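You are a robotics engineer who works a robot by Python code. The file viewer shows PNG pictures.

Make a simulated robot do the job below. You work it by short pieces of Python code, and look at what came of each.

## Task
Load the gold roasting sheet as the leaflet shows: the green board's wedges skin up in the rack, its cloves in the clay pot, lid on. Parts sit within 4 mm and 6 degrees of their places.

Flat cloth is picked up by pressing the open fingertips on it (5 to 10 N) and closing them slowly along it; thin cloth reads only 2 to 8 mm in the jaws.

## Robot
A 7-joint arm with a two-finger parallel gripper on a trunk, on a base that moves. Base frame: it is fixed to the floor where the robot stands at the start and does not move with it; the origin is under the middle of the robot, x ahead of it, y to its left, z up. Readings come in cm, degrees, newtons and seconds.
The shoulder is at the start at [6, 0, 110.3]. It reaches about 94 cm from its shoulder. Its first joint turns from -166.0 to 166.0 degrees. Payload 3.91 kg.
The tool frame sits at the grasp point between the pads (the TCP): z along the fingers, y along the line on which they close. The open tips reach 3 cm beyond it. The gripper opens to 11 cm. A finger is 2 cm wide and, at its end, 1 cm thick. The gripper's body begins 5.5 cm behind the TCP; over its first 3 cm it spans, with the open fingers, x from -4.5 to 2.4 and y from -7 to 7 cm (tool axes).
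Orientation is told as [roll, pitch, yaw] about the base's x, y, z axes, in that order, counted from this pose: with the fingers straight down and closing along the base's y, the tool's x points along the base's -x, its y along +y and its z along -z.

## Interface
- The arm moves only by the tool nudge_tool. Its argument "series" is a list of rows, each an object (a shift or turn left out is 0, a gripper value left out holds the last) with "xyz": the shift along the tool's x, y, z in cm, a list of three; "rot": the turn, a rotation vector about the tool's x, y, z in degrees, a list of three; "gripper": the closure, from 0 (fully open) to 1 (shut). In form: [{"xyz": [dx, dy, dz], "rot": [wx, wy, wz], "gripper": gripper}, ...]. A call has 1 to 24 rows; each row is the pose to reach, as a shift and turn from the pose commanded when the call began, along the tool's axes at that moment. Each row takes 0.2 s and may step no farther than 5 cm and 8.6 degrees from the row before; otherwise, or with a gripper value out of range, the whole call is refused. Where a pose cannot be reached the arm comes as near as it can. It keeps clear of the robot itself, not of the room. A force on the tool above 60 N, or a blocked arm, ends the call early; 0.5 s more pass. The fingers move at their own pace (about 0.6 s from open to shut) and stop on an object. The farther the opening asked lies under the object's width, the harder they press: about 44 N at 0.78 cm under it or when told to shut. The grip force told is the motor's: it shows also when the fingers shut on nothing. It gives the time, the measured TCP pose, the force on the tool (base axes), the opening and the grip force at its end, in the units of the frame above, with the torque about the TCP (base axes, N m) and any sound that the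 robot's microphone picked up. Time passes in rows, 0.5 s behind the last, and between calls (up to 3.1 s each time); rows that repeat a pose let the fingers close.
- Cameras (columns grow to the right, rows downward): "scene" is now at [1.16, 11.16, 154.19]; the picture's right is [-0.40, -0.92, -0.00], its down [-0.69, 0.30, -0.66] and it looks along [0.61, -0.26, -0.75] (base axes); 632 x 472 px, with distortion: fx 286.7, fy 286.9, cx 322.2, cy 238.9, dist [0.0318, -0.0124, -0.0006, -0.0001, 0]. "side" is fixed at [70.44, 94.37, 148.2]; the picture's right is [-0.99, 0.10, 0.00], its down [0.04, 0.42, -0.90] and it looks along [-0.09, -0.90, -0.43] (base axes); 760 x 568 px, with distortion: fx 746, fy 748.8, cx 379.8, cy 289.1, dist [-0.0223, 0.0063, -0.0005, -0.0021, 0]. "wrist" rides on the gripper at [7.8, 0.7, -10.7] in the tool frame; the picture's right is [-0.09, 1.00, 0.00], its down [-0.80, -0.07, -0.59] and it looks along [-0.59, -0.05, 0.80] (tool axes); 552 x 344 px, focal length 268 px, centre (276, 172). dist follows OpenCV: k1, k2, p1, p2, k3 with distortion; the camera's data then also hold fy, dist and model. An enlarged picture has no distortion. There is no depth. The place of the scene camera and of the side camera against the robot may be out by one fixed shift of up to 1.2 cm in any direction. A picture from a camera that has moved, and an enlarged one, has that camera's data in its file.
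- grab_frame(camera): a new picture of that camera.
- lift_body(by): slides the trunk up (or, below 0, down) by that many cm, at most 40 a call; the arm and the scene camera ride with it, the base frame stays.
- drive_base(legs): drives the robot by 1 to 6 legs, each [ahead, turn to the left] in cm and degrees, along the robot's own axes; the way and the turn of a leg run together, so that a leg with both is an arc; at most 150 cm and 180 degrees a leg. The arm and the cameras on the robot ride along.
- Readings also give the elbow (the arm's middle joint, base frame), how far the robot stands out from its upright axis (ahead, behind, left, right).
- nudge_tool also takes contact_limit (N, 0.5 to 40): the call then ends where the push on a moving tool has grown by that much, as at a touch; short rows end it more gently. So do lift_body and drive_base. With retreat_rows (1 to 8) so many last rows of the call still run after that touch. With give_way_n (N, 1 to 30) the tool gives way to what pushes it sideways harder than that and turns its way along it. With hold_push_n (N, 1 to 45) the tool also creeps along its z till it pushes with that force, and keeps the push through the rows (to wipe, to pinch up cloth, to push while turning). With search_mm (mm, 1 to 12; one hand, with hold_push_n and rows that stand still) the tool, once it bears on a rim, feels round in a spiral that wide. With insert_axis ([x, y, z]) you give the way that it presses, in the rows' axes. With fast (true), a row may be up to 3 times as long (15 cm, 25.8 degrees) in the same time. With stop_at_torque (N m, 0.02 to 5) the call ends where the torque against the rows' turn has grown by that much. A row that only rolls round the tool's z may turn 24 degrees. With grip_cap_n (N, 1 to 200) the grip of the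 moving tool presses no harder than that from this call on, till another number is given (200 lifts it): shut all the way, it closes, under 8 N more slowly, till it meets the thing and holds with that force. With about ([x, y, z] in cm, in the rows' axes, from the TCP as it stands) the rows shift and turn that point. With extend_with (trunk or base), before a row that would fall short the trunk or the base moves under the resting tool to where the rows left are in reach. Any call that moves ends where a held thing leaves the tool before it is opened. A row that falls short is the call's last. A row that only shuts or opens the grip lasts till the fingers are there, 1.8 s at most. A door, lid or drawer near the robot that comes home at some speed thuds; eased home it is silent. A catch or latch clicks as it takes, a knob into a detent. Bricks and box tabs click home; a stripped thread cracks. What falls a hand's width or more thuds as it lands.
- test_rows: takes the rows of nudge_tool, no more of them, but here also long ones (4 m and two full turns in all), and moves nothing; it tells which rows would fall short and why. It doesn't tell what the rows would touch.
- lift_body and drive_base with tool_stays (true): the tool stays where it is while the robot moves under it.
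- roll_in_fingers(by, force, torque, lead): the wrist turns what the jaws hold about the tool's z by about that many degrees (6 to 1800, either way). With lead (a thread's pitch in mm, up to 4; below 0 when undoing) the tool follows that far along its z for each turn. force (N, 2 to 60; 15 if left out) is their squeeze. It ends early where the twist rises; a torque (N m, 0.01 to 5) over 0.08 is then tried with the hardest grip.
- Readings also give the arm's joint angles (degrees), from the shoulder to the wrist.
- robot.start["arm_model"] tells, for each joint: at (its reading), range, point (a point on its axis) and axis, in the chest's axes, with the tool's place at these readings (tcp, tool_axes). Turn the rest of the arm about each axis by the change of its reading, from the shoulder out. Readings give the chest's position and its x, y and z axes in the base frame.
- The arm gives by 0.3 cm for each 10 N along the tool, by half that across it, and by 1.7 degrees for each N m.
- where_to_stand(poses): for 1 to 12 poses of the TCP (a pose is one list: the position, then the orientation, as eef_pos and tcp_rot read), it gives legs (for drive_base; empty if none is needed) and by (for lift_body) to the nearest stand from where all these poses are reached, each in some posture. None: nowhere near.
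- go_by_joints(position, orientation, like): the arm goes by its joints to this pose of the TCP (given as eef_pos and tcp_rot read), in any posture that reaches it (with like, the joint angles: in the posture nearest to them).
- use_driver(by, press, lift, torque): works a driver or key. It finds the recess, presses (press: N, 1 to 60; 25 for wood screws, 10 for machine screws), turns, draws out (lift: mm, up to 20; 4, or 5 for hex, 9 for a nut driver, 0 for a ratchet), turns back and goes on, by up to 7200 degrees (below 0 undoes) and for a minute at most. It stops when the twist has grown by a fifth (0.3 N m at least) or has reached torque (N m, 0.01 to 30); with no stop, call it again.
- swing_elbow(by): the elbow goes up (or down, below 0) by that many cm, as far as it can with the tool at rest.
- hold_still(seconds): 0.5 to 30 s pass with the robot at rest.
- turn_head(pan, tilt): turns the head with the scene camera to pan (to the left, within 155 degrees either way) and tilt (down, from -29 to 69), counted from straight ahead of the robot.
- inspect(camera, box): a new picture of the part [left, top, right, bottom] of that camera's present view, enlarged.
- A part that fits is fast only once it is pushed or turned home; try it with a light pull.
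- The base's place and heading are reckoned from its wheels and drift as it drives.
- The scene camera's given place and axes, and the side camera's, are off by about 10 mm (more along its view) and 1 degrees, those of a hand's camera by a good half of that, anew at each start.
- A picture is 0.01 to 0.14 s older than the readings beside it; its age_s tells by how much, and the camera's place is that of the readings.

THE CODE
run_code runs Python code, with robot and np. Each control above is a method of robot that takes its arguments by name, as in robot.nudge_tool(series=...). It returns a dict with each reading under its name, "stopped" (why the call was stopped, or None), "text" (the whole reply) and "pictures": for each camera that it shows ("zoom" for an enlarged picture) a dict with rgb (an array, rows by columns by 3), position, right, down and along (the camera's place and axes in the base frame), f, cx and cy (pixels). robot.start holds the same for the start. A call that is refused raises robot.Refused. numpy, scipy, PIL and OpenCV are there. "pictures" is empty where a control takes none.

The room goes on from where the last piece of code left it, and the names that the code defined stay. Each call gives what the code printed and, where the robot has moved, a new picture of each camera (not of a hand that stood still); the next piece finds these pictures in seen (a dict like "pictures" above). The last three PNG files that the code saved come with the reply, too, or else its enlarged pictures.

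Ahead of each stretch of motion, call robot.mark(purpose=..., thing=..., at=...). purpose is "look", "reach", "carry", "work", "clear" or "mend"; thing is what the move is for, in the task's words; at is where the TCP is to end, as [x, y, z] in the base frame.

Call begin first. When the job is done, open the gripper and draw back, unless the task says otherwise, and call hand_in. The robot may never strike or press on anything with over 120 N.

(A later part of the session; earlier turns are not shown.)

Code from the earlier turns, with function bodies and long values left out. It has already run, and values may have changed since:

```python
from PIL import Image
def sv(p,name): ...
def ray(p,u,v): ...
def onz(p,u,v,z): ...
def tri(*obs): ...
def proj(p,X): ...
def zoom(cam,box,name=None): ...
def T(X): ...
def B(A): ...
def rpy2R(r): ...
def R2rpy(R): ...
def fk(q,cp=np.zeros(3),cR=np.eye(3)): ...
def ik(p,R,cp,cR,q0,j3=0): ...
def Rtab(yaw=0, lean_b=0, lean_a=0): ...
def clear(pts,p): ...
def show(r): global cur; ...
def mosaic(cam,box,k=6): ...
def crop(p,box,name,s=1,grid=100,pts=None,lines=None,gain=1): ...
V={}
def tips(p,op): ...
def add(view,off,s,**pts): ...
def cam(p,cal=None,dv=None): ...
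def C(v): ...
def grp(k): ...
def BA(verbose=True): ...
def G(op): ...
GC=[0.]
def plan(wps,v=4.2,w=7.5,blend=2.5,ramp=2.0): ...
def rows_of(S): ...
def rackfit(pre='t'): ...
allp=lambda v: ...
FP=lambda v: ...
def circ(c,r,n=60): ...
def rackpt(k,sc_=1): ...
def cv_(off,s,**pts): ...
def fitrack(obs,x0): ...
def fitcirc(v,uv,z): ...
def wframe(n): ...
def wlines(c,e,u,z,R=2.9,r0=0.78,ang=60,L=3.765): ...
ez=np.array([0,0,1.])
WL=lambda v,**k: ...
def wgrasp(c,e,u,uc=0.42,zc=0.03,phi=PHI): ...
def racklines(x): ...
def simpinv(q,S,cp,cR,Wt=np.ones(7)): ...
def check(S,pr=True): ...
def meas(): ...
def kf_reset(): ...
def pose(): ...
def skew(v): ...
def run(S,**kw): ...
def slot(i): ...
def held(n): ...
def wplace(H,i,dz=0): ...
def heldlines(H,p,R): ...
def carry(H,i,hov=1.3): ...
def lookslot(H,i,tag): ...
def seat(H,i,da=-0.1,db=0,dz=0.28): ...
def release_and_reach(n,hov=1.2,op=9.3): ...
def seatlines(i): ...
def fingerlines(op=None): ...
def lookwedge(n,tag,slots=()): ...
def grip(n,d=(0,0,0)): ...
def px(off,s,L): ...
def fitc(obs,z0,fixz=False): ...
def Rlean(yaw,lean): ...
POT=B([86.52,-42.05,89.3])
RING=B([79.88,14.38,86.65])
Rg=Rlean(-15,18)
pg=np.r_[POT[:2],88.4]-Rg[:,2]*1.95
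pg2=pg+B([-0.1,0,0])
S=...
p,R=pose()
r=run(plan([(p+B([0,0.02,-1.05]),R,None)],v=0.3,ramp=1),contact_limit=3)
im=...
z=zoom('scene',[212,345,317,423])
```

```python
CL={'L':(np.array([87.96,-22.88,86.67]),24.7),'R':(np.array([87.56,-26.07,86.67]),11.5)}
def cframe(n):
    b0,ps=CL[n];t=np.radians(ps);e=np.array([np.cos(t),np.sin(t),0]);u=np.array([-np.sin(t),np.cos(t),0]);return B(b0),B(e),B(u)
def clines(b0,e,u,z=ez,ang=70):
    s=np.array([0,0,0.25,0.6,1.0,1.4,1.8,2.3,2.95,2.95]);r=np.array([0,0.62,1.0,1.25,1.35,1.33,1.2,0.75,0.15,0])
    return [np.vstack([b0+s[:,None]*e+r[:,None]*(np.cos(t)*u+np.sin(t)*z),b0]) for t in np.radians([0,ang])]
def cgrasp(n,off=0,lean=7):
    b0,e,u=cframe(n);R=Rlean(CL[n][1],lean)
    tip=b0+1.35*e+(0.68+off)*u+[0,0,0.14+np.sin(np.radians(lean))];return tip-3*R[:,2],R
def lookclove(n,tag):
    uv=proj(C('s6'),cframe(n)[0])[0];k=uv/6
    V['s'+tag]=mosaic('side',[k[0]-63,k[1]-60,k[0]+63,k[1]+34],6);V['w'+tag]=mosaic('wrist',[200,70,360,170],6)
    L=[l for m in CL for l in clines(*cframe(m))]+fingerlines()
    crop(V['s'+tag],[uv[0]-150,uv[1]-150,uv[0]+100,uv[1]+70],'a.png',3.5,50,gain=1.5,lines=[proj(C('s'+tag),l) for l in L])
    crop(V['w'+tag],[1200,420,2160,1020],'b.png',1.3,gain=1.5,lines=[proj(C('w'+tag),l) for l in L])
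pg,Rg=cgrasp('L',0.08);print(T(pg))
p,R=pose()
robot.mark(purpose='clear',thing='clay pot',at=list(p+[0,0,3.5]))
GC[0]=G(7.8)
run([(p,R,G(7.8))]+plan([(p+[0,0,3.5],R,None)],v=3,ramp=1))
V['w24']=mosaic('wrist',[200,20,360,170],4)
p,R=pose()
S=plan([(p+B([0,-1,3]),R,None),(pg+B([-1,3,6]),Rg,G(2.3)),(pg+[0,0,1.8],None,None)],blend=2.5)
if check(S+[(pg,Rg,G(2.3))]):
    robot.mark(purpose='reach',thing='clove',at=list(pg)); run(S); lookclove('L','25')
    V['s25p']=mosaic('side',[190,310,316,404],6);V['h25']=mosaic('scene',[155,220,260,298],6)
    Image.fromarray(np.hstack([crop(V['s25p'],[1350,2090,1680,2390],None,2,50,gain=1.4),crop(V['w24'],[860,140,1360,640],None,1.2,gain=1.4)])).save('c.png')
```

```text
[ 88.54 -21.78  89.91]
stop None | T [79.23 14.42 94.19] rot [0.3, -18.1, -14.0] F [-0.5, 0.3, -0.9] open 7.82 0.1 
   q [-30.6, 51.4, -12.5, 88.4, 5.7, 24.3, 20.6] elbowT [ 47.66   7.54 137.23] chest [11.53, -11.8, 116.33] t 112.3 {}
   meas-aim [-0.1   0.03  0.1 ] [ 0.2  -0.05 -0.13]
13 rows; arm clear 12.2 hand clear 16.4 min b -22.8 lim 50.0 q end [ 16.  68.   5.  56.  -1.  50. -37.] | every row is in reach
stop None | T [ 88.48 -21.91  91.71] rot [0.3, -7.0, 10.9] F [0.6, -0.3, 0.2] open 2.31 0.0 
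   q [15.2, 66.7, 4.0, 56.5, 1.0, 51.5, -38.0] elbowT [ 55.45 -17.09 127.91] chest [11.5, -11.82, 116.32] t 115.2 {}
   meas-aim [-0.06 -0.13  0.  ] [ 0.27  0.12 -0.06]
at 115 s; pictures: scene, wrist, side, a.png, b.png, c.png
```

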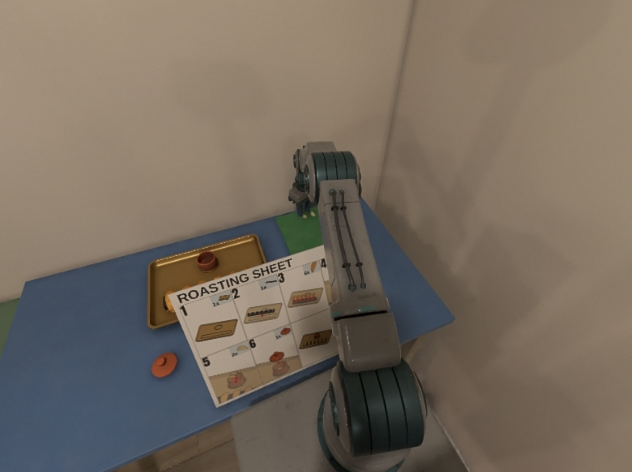

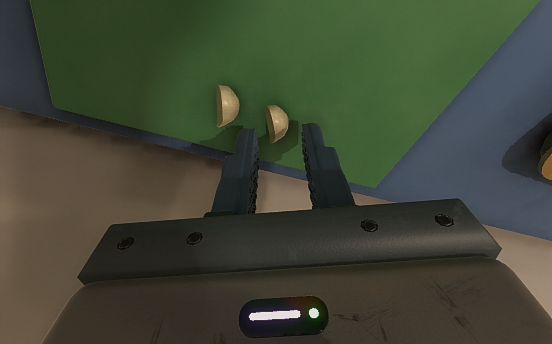

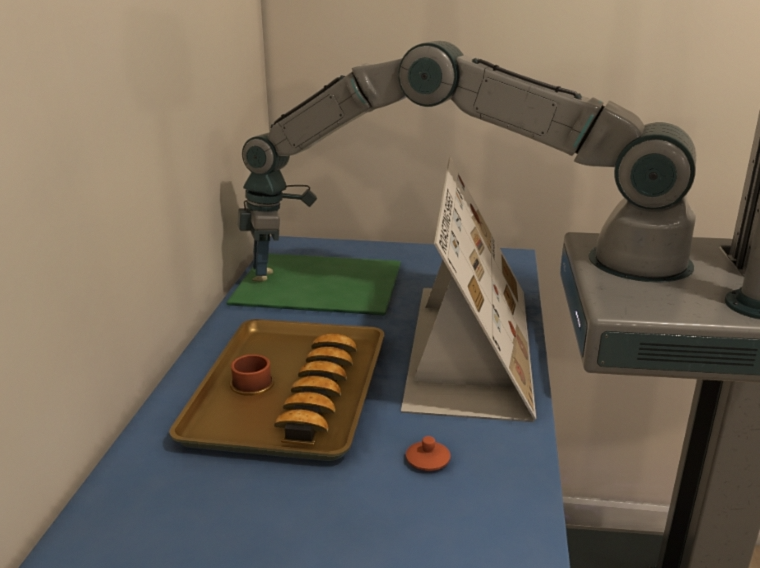

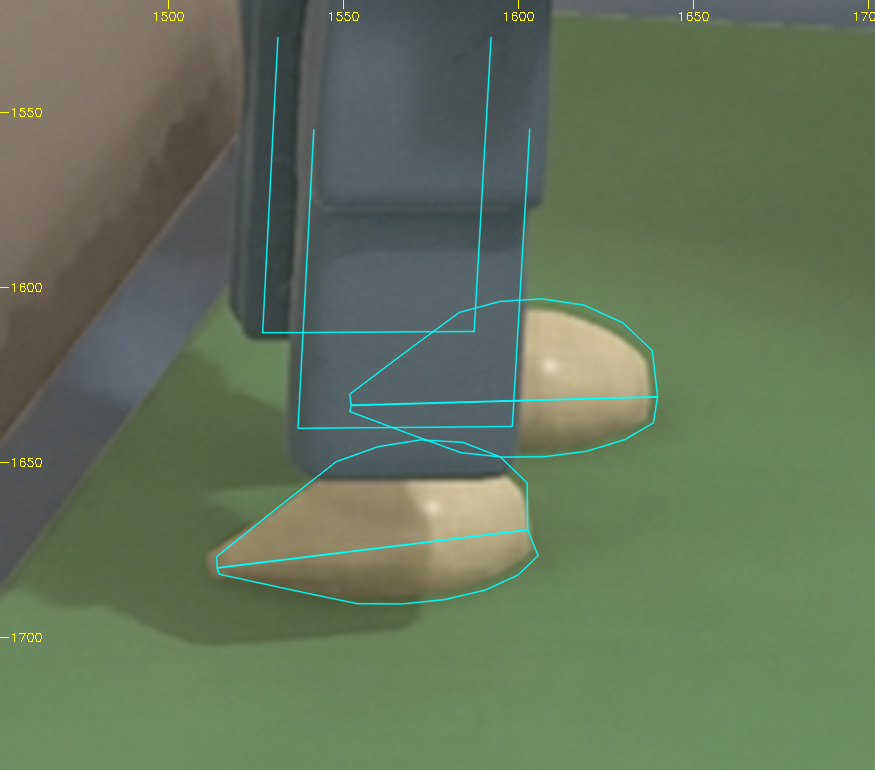

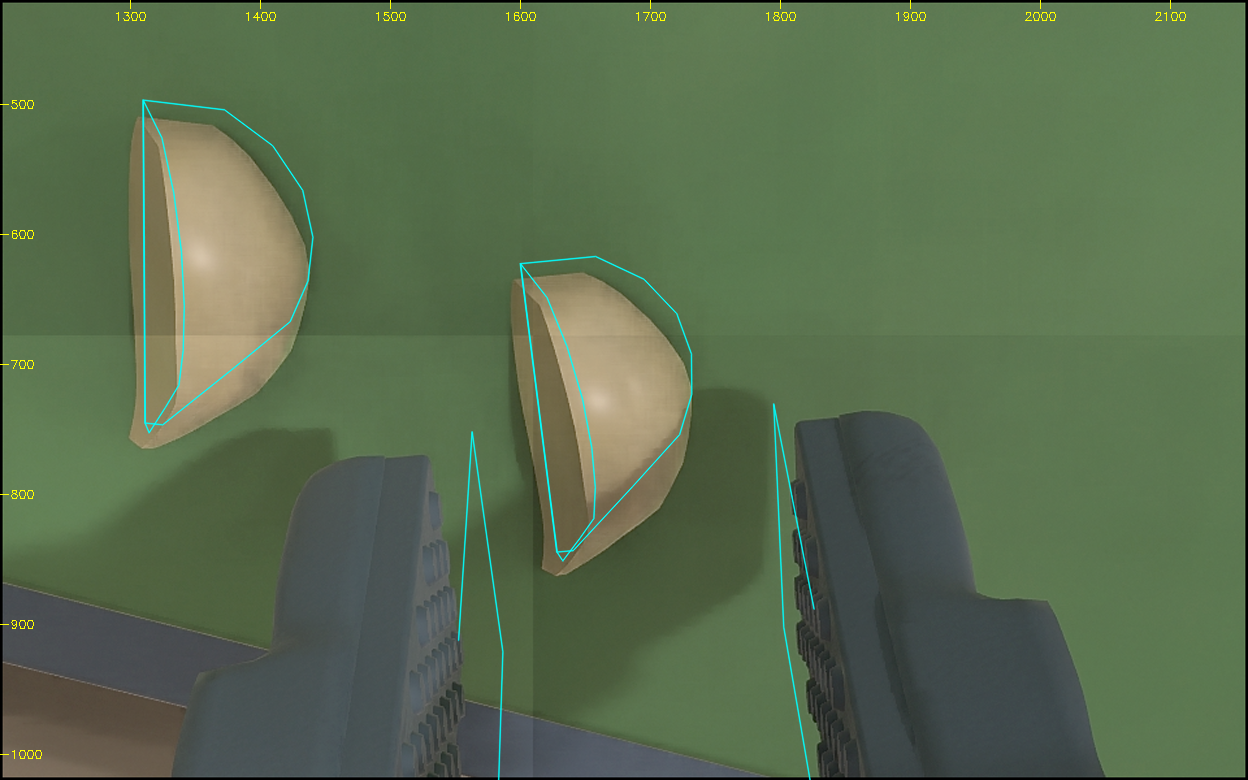

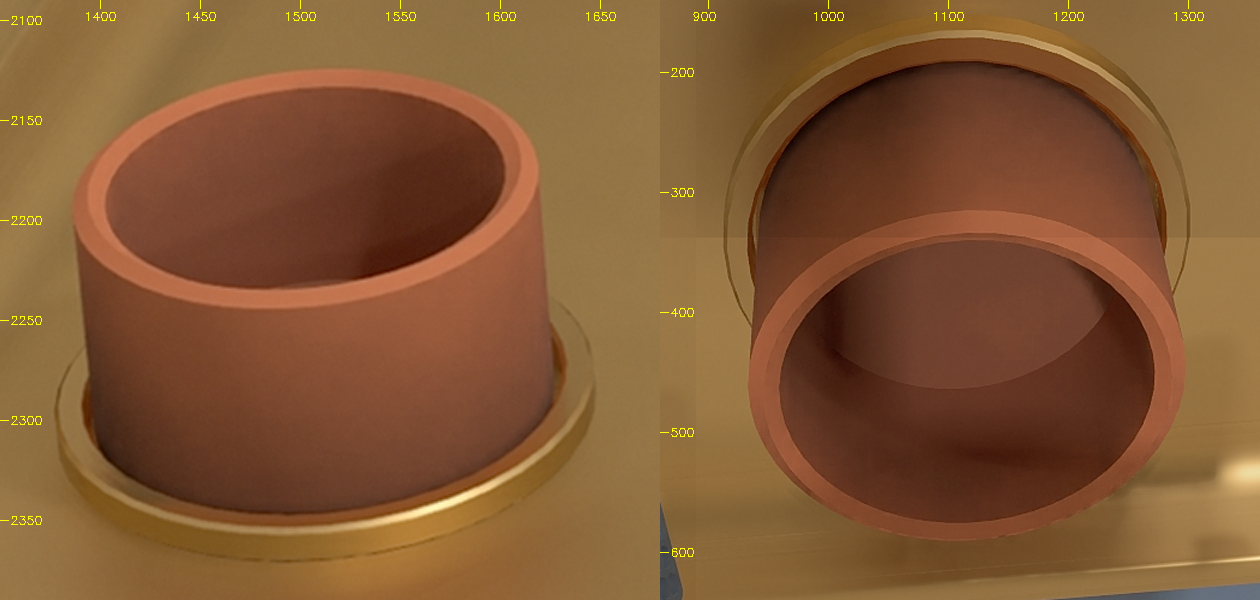

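```python
PC,ro_=fitc({'s25p':px((1350,2090),2,[(72,207),(335,68),(539,168),(275,309),(140,284),(160,110),(460,259)]),'w24':px((860,140),1.2,[(749-660,385),(975-660,210),(1187-660,368),(955-660,541)])},89.7)
PC2,ri_=fitc({'s25p':px((1350,2090),2,[(106,205),(335,87),(506,175),(180,122)]),'w24':px((860,140),1.2,[(779-660,388),(975-660,239),(1155-660,375),(958-660,523)])},89.6)
fitc({'s25p':px((1350,2090),2,[(72,207),(335,68),(539,168),(275,309),(140,284),(160,110),(460,259)])},89.72,True)
o,d=ray(C('w24'),*px((860,140),1.2,[(952-660,389)])[0])
print('floor edge',[T(onz(C('w24'),*px((860,140),1.2,[(952-660,389)])[0],z)) for z in(86.5,86.7,86.9)], [T(onz(C('s25p'),*px((1350,2090),2,[(345,279)])[0],z)) for z in(86.5,86.7,86.9)])
def gripclove(n,off,d=(0,0,0)):
    pg,Rg=cgrasp(n,off);pg=pg+B(d)
    S=plan([(pg,Rg,None)],v=0.8,ramp=1.3);S+=[(pg,Rg,1.0)]
    return run(S,grip_cap_n=6)
r=gripclove('L',0.1,(0,0,0.02));lookclove('L','26')
```

```text
circle [79.93 14.42 89.72] r 2.9 res 0.07
circle [79.93 14.4  89.71] r 2.48 res 0.081
circle [79.86 14.43 89.72] r 2.9 res 0.035
floor edge [array([82.83, 14.08, 86.5 ]), array([82.65, 14.08, 86.7 ]), array([82.46, 14.09, 86.9 ])] [array([80.46, 11.5 , 86.5 ]), array([80.35, 11.82, 86.7 ]), array([80.25, 12.13, 86.9 ])]
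stop None | T [ 88.65 -21.82  90.01] rot [0.2, -7.0, 10.9] F [-0.9, 0.3, 4.1] open 1.19 5.9 
   q [15.0, 68.4, 4.0, 55.7, 0.9, 50.5, -37.9] elbowT [ 55.7  -17.06 126.76] chest [11.51, -11.79, 116.41] t 117.4 {}
   meas-aim [ 0.12 -0.06  0.08] [ 0.18  0.08 -0.08]
at 117 s; pictures: scene, wrist, side, a.png, b.png
```

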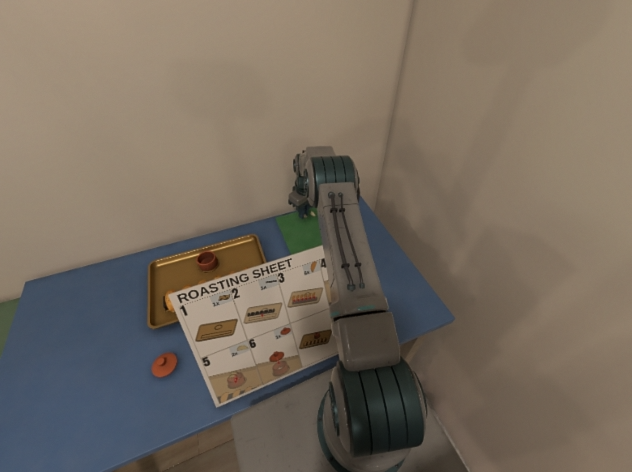

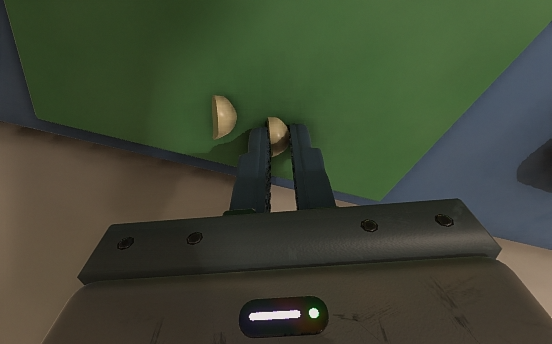

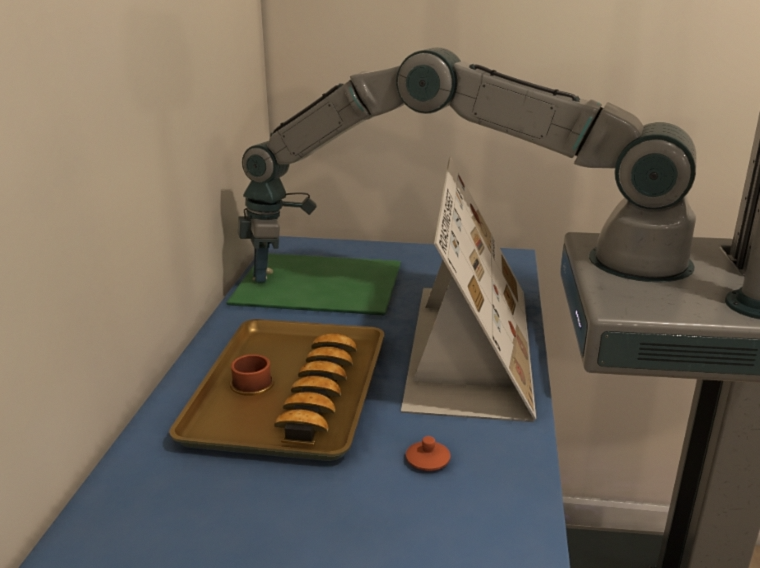

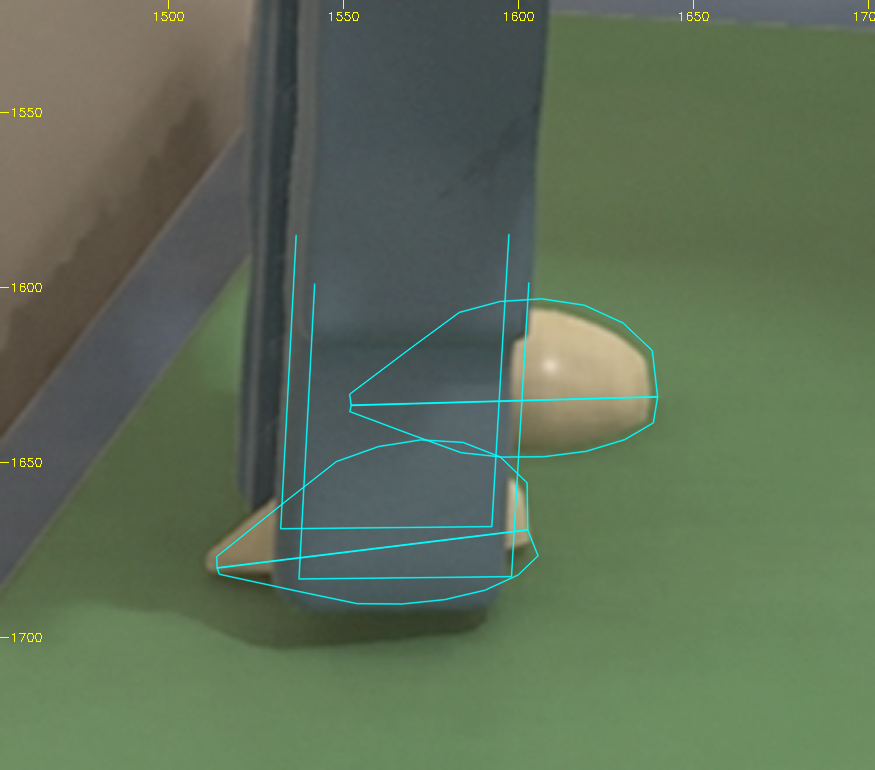

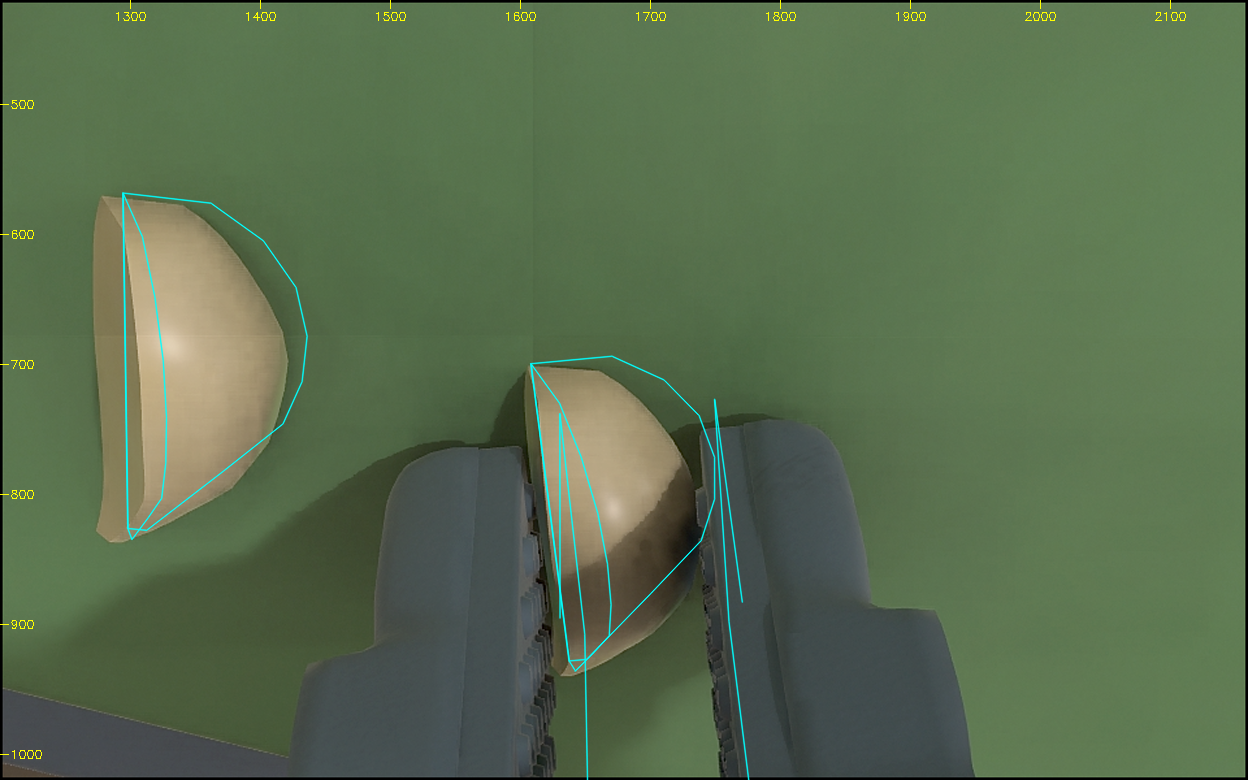

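```python
PC=B([79.89,14.42,89.72])
def carryclove(off):
    p,R=pose();Rp=Rlean(-90.7,0);pp=np.r_[PC[:2],89.72+3.6]+B([off,0.05,0])
    S=plan([(p+B([-0.5,0,7]),R,None),(pp+[0,0,3.5],Rp,None),(pp,None,None)],v=3.6,w=7.5,blend=2)
    if check(S):
        robot.mark(purpose='carry',thing='clove',at=list(pp-[0,0,3]));run(S)
def fingerbox(op=None):
    p,R=pose();op=op or cur['opening']
    return [np.array([p+R@np.array([x,s*y,3]) for x,y in((1,op/2),(1,op/2+1.1),(-1,op/2+1.1),(-1,op/2),(1,op/2))]) for s in(-1,1)]
def lookpot(tag,extra=[]):
    V['w'+tag]=mosaic('wrist',[200,30,360,200],4);V['s'+tag]=mosaic('side',[190,305,316,399],6)
    L=[circ(PC,2.9),circ(PC,2.48)]+fingerbox()+extra
    crop(V['w'+tag],[820,150,1420,790],'a.png',1.6,gain=1.5,lines=[proj(C('w'+tag),l) for l in L])
    crop(V['s'+tag],[1320,1980,1700,2380],'b.png',2.6,50,gain=1.5,lines=[proj(C('s'+tag),l) for l in L])
carryclove(0.36);lookpot('27')
```

```text
21 rows; arm clear 12.7 hand clear 22.0 min b -22.8 lim 50.0 q end [-33.  62. -24.  69.  27.  55.  96.] | every row is in reach
stop None | T [80.2  14.42 93.41] rot [-0.2, 0.0, -104.3] F [-0.1, 0.4, -0.8] open 1.16 4.4 
   q [-32.4, 61.8, -23.8, 68.6, 25.8, 54.9, 96.6] elbowT [ 50.09   9.33 131.4 ] chest [11.54, -11.79, 116.4] t 122.1 {}
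   meas-aim [-0.05 -0.05  0.09] [0.  0.2 0.1]
at 122 s; pictures: scene, wrist, side, a.png, b.png
```

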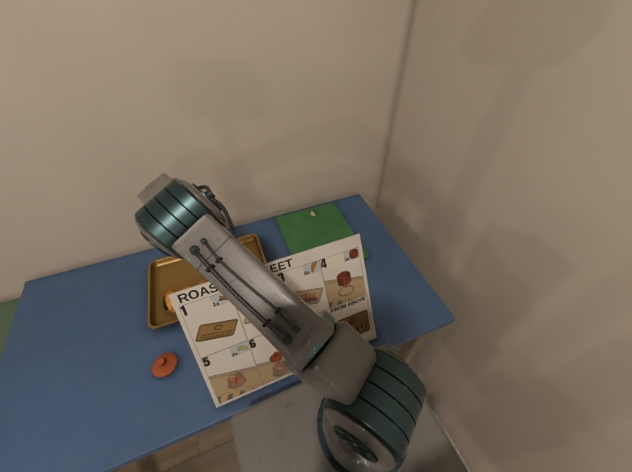

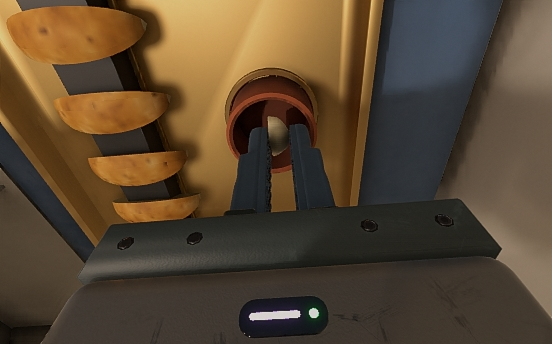

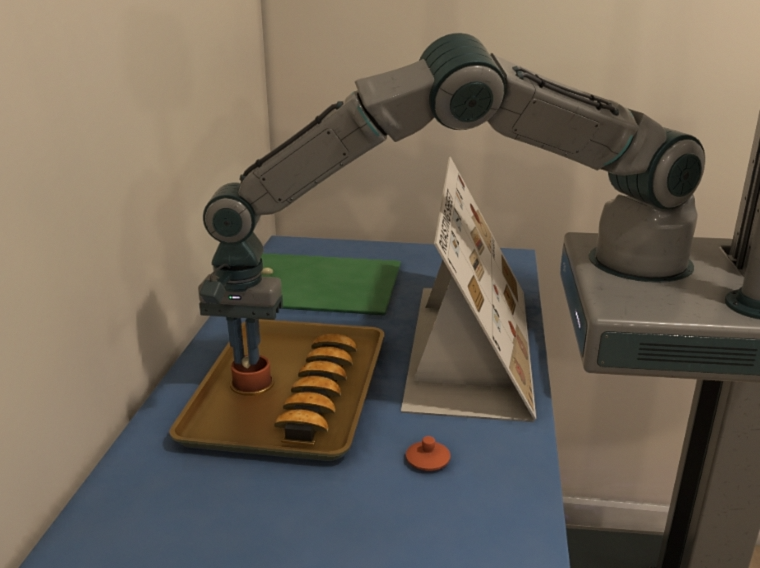

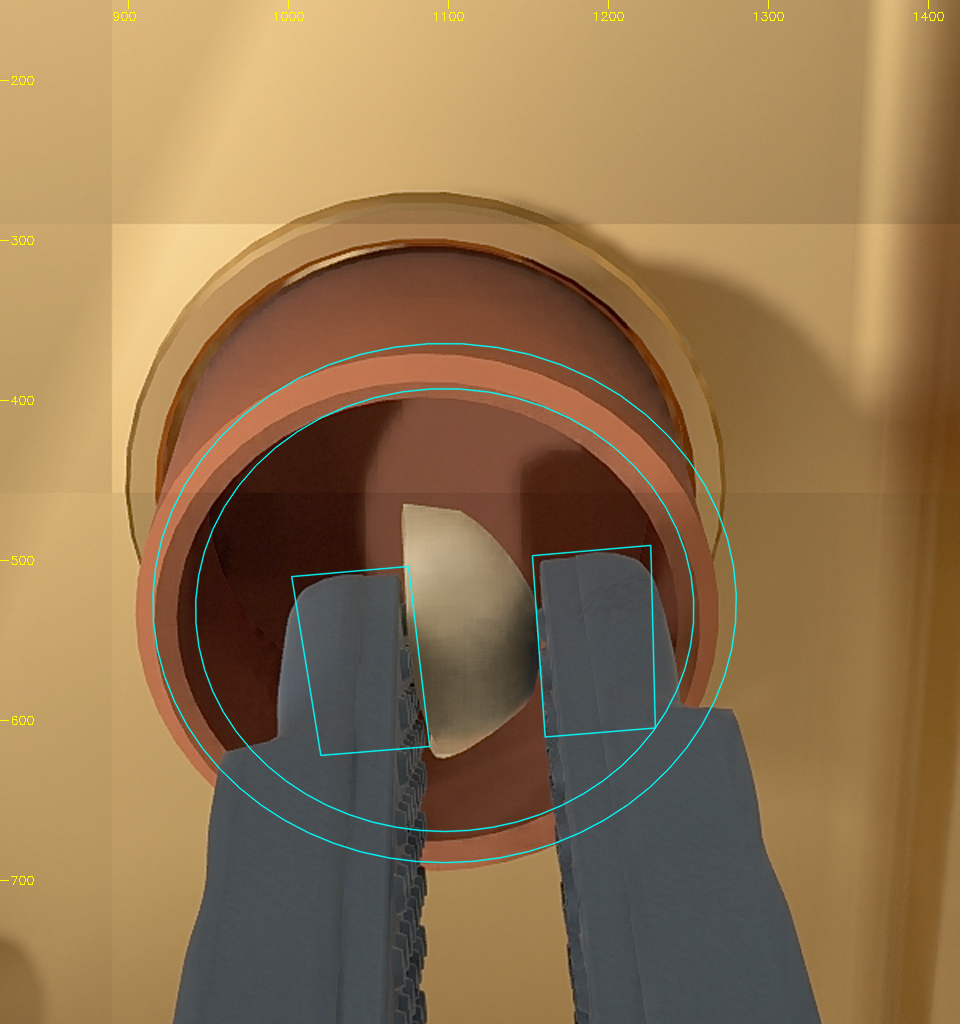

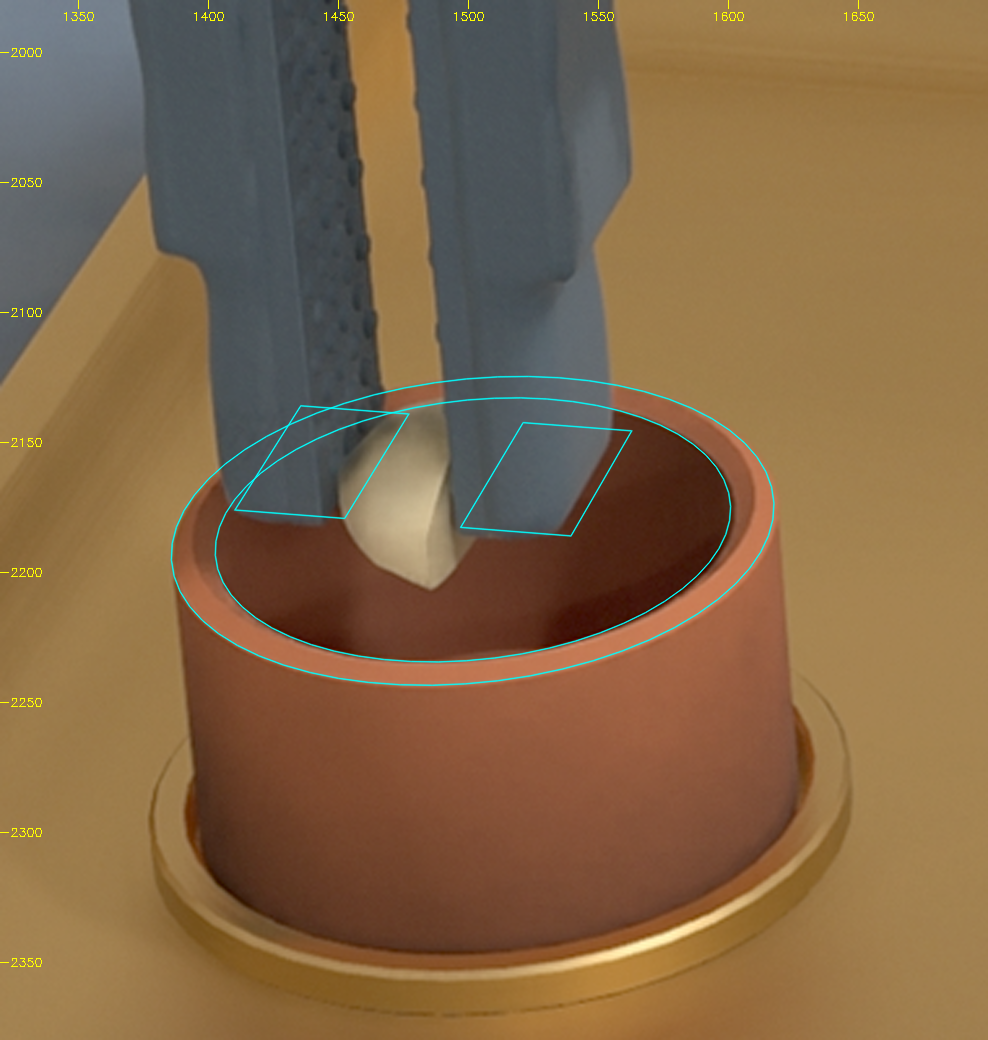

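```python
p,R=pose();pd=np.r_[(p+B([-0.1,-0.03,0]))[:2],90.45]
r=run(plan([(np.r_[pd[:2],92.8],R,None),(pd,None,None)],v=0.5,blend=0.2,ramp=1),contact_limit=3)
if r['stopped'] is None:
    p,R=pose();robot.mark(purpose='clear',thing='clove',at=list(p+[0,0,4.5]))
    GC[0]=G(1.65)
    run([(p+B([-0.04,0,0]),R,G(1.65))]+plan([(p+B([-0.08,0,4.5]),R,None)],v=1.6,ramp=1.6))
    lookpot('28')
```

```text
stop None | T [80.25 14.53 90.4 ] rot [-0.2, 0.0, -104.3] F [0.8, 0.7, 1.9] open 1.16 4.8 
   q [-32.0, 64.4, -23.0, 68.3, 26.4, 52.5, 96.4] elbowT [ 50.52   9.69 129.79] chest [11.54, -11.78, 116.4] t 123.9 {}
   meas-aim [ 0.13  0.11 -0.05] [-0.02  0.16  0.07]
stop None | T [79.95 14.35 94.82] rot [-0.2, 0.0, -104.3] F [0.2, -0.5, 0.5] open 1.68 0.0 
   q [-32.7, 60.0, -24.0, 69.4, 25.3, 55.7, 96.9] elbowT [ 49.8    9.45 132.79] chest [11.55, -11.78, 116.4] t 125.7 {}
   meas-aim [-0.1  -0.07 -0.13] [-0.02  0.15  0.07]
at 126 s; pictures: scene, wrist, side, a.png, b.png
```

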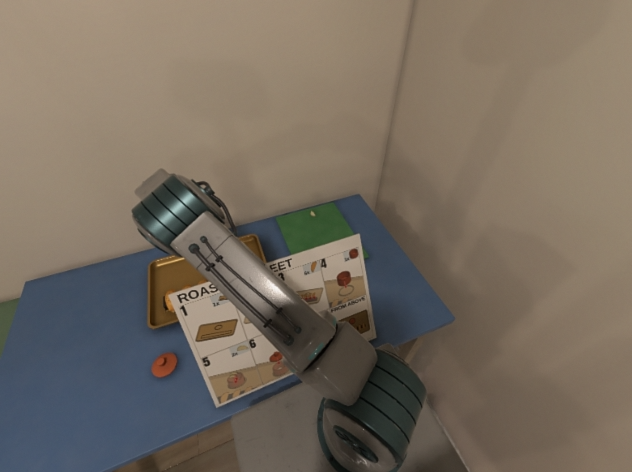

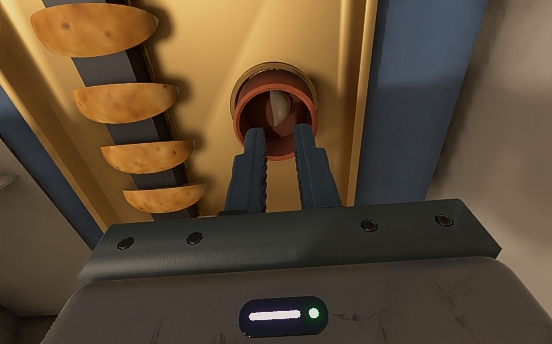

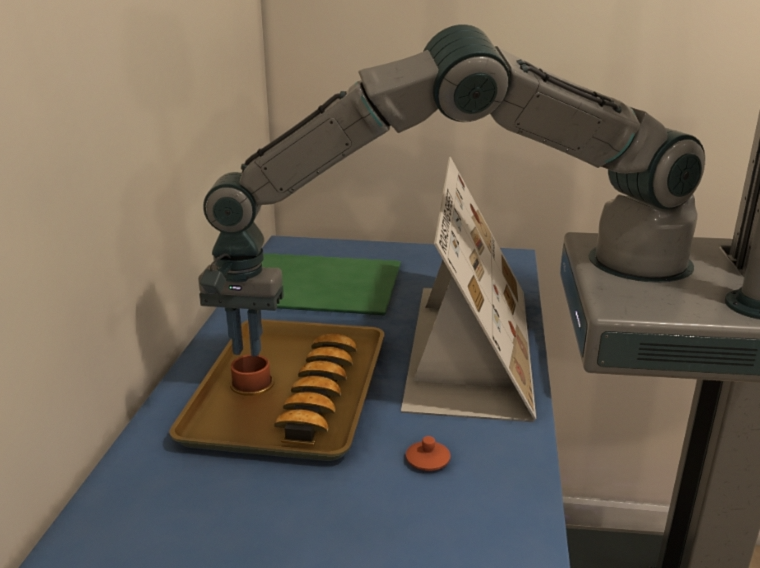

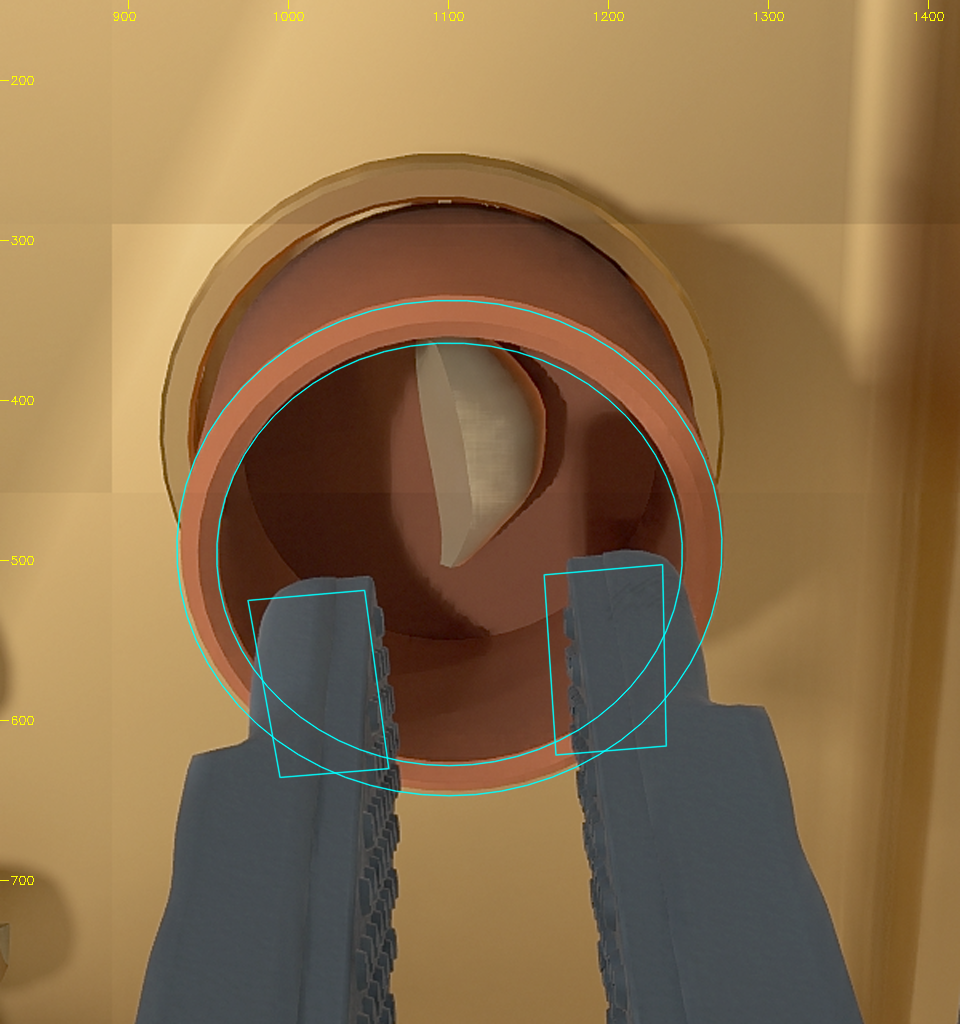

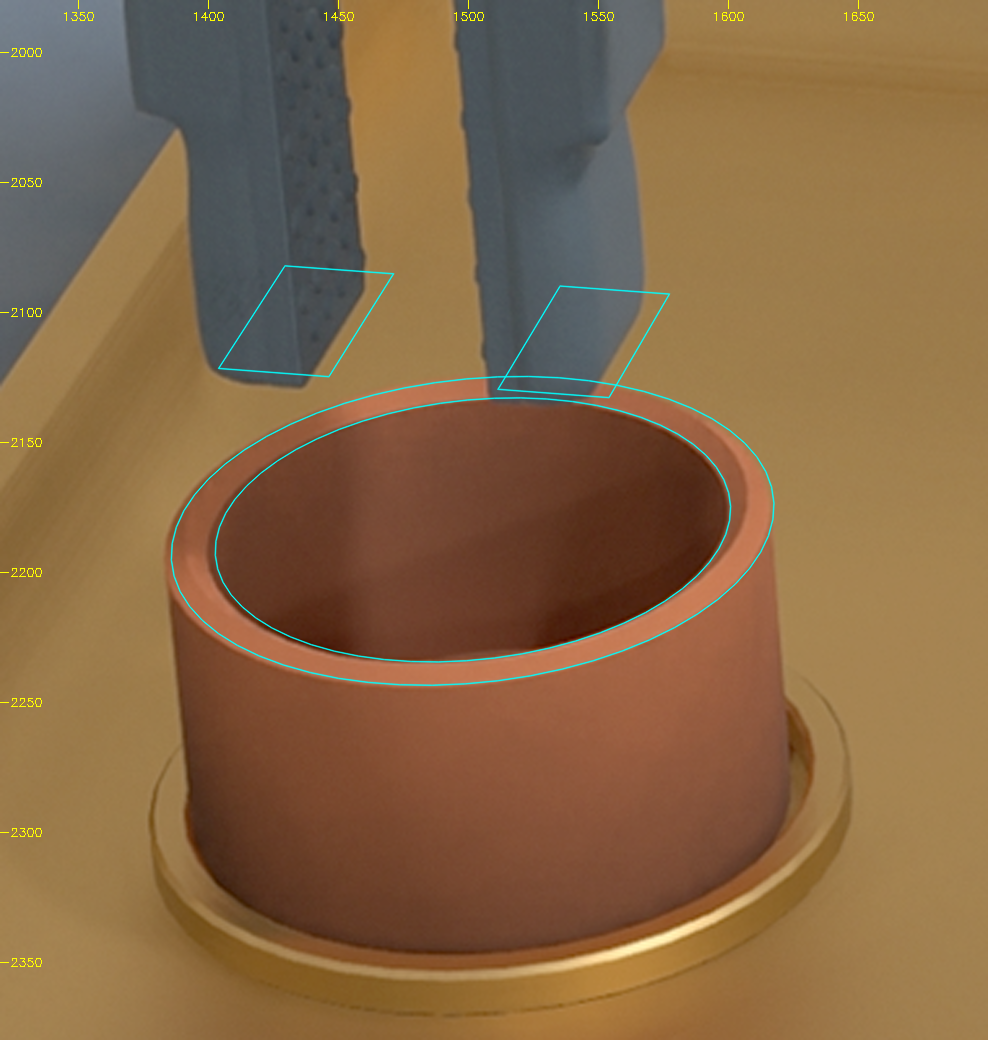

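```python
CLall=dict(CL);CL={'R':(np.array([87.6,-26.12,86.67]),10)}
pg,Rg=cgrasp('R',0)
p,R=pose()
S=plan([(p+B([0,-2,2]),R,None),(pg+B([-1,2,6.5]),Rg,G(3.0)),(pg+[0,0,1.8],None,None)],blend=2.5)
if check(S+[(pg,Rg,G(3))]):
    robot.mark(purpose='reach',thing='clove',at=list(pg)); run(S); lookclove('R','29')
```

```text
19 rows; arm clear 11.9 hand clear 21.8 min b -25.7 lim 49.0 q end [ 16.  69.   1.  54.   2.  50. -26.] | every row is in reach
stop None | T [ 88.5  -25.24  91.88] rot [0.0, -7.1, -3.8] F [0.5, -0.4, 0.1] open 2.86 0.0 
   q [16.3, 67.3, 1.7, 54.9, 1.7, 51.3, -25.5] elbowT [ 55.15 -17.97 127.61] chest [11.55, -11.8, 116.4] t 129.8 {}
   meas-aim [0.04 0.04 0.17] [ 0.02 -0.1  -0.1 ]
at 130 s; pictures: scene, wrist, side, a.png, b.png
```

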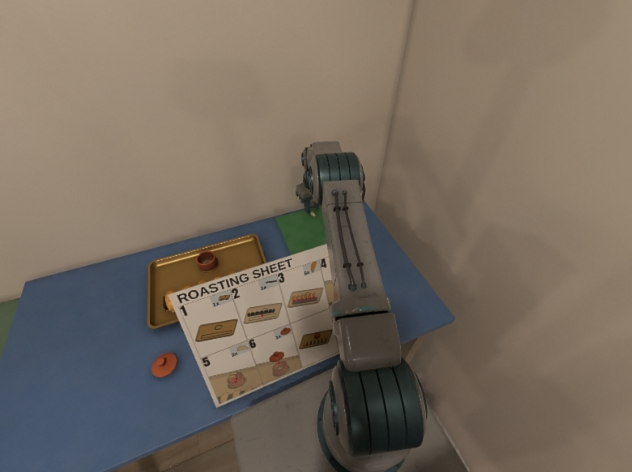

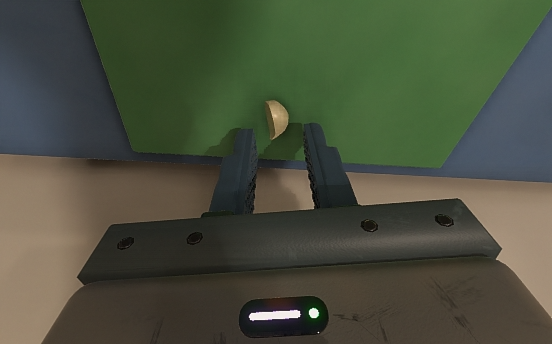

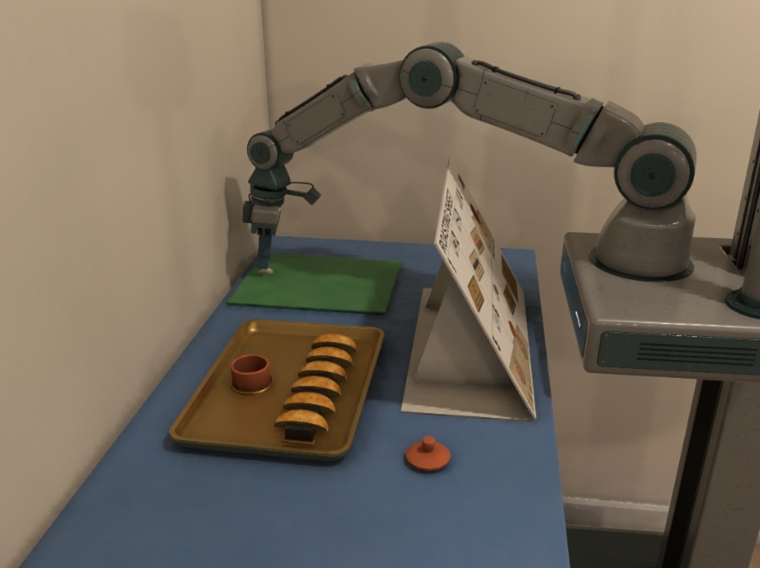

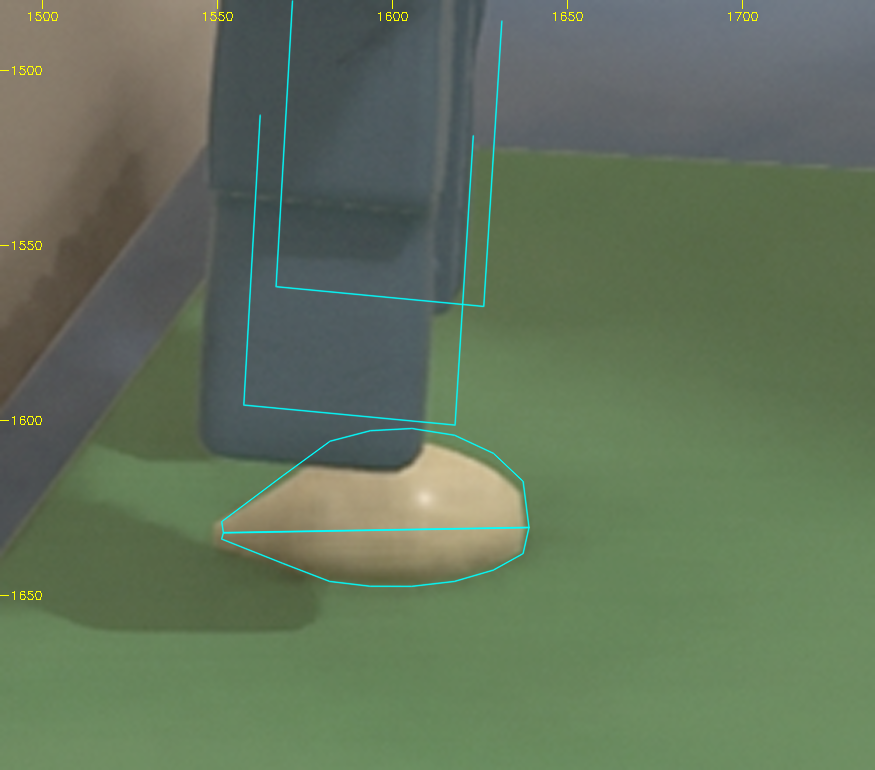

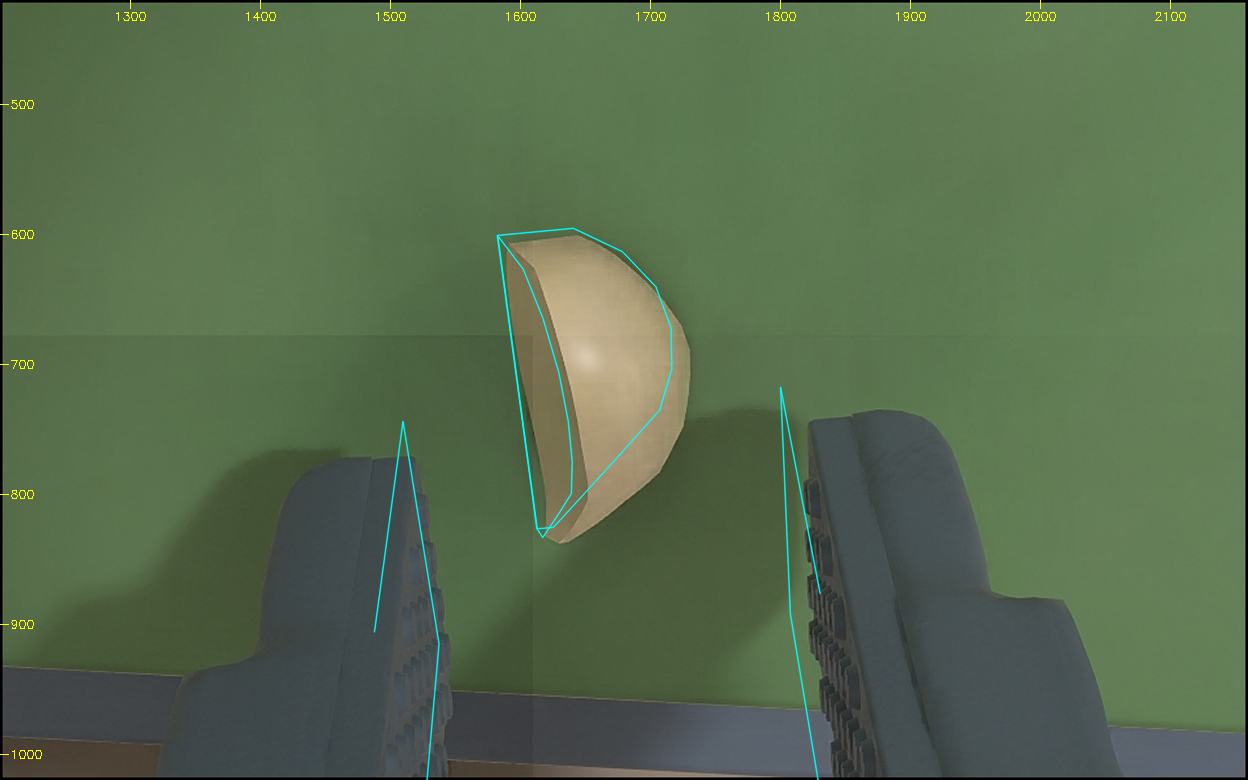

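```python
r=gripclove('R',0,(-0.08,-0.03,0.03))
PC=B([79.94,14.42,89.72])
if r['stopped'] is None and 0.9<r['opening']<1.5:
    carryclove(-1.25);lookpot('30')
```

```text
stop None | T [ 88.45 -25.21  89.9 ] rot [0.0, -7.1, -3.8] F [0.1, 0.4, 1.2] open 1.4 5.5 
   q [16.5, 69.0, 1.8, 54.7, 1.7, 49.9, -25.7] elbowT [ 55.67 -18.14 126.34] chest [11.54, -11.8, 116.39] t 132.1 {}
   meas-aim [ 0.08  0.1  -0.04] [ 0.02 -0.1  -0.1 ]
19 rows; arm clear 12.4 hand clear 20.6 min b -25.7 lim 50.0 q end [-33.  60. -23.  73.  25.  52.  97.] | every row is in reach
stop None | T [78.73 14.47 93.39] rot [0.0, 0.0, -104.3] F [0.3, -0.1, -0.8] open 1.4 5.4 
   q [-33.7, 59.5, -23.7, 73.6, 26.0, 52.2, 96.3] elbowT [ 49.09   9.89 132.83] chest [11.53, -11.87, 116.22] t 136.4 {}
   meas-aim [ 0.04 -0.    0.07] [0.  0.  0.1]
at 136 s; pictures: scene, wrist, side, a.png, b.png
```

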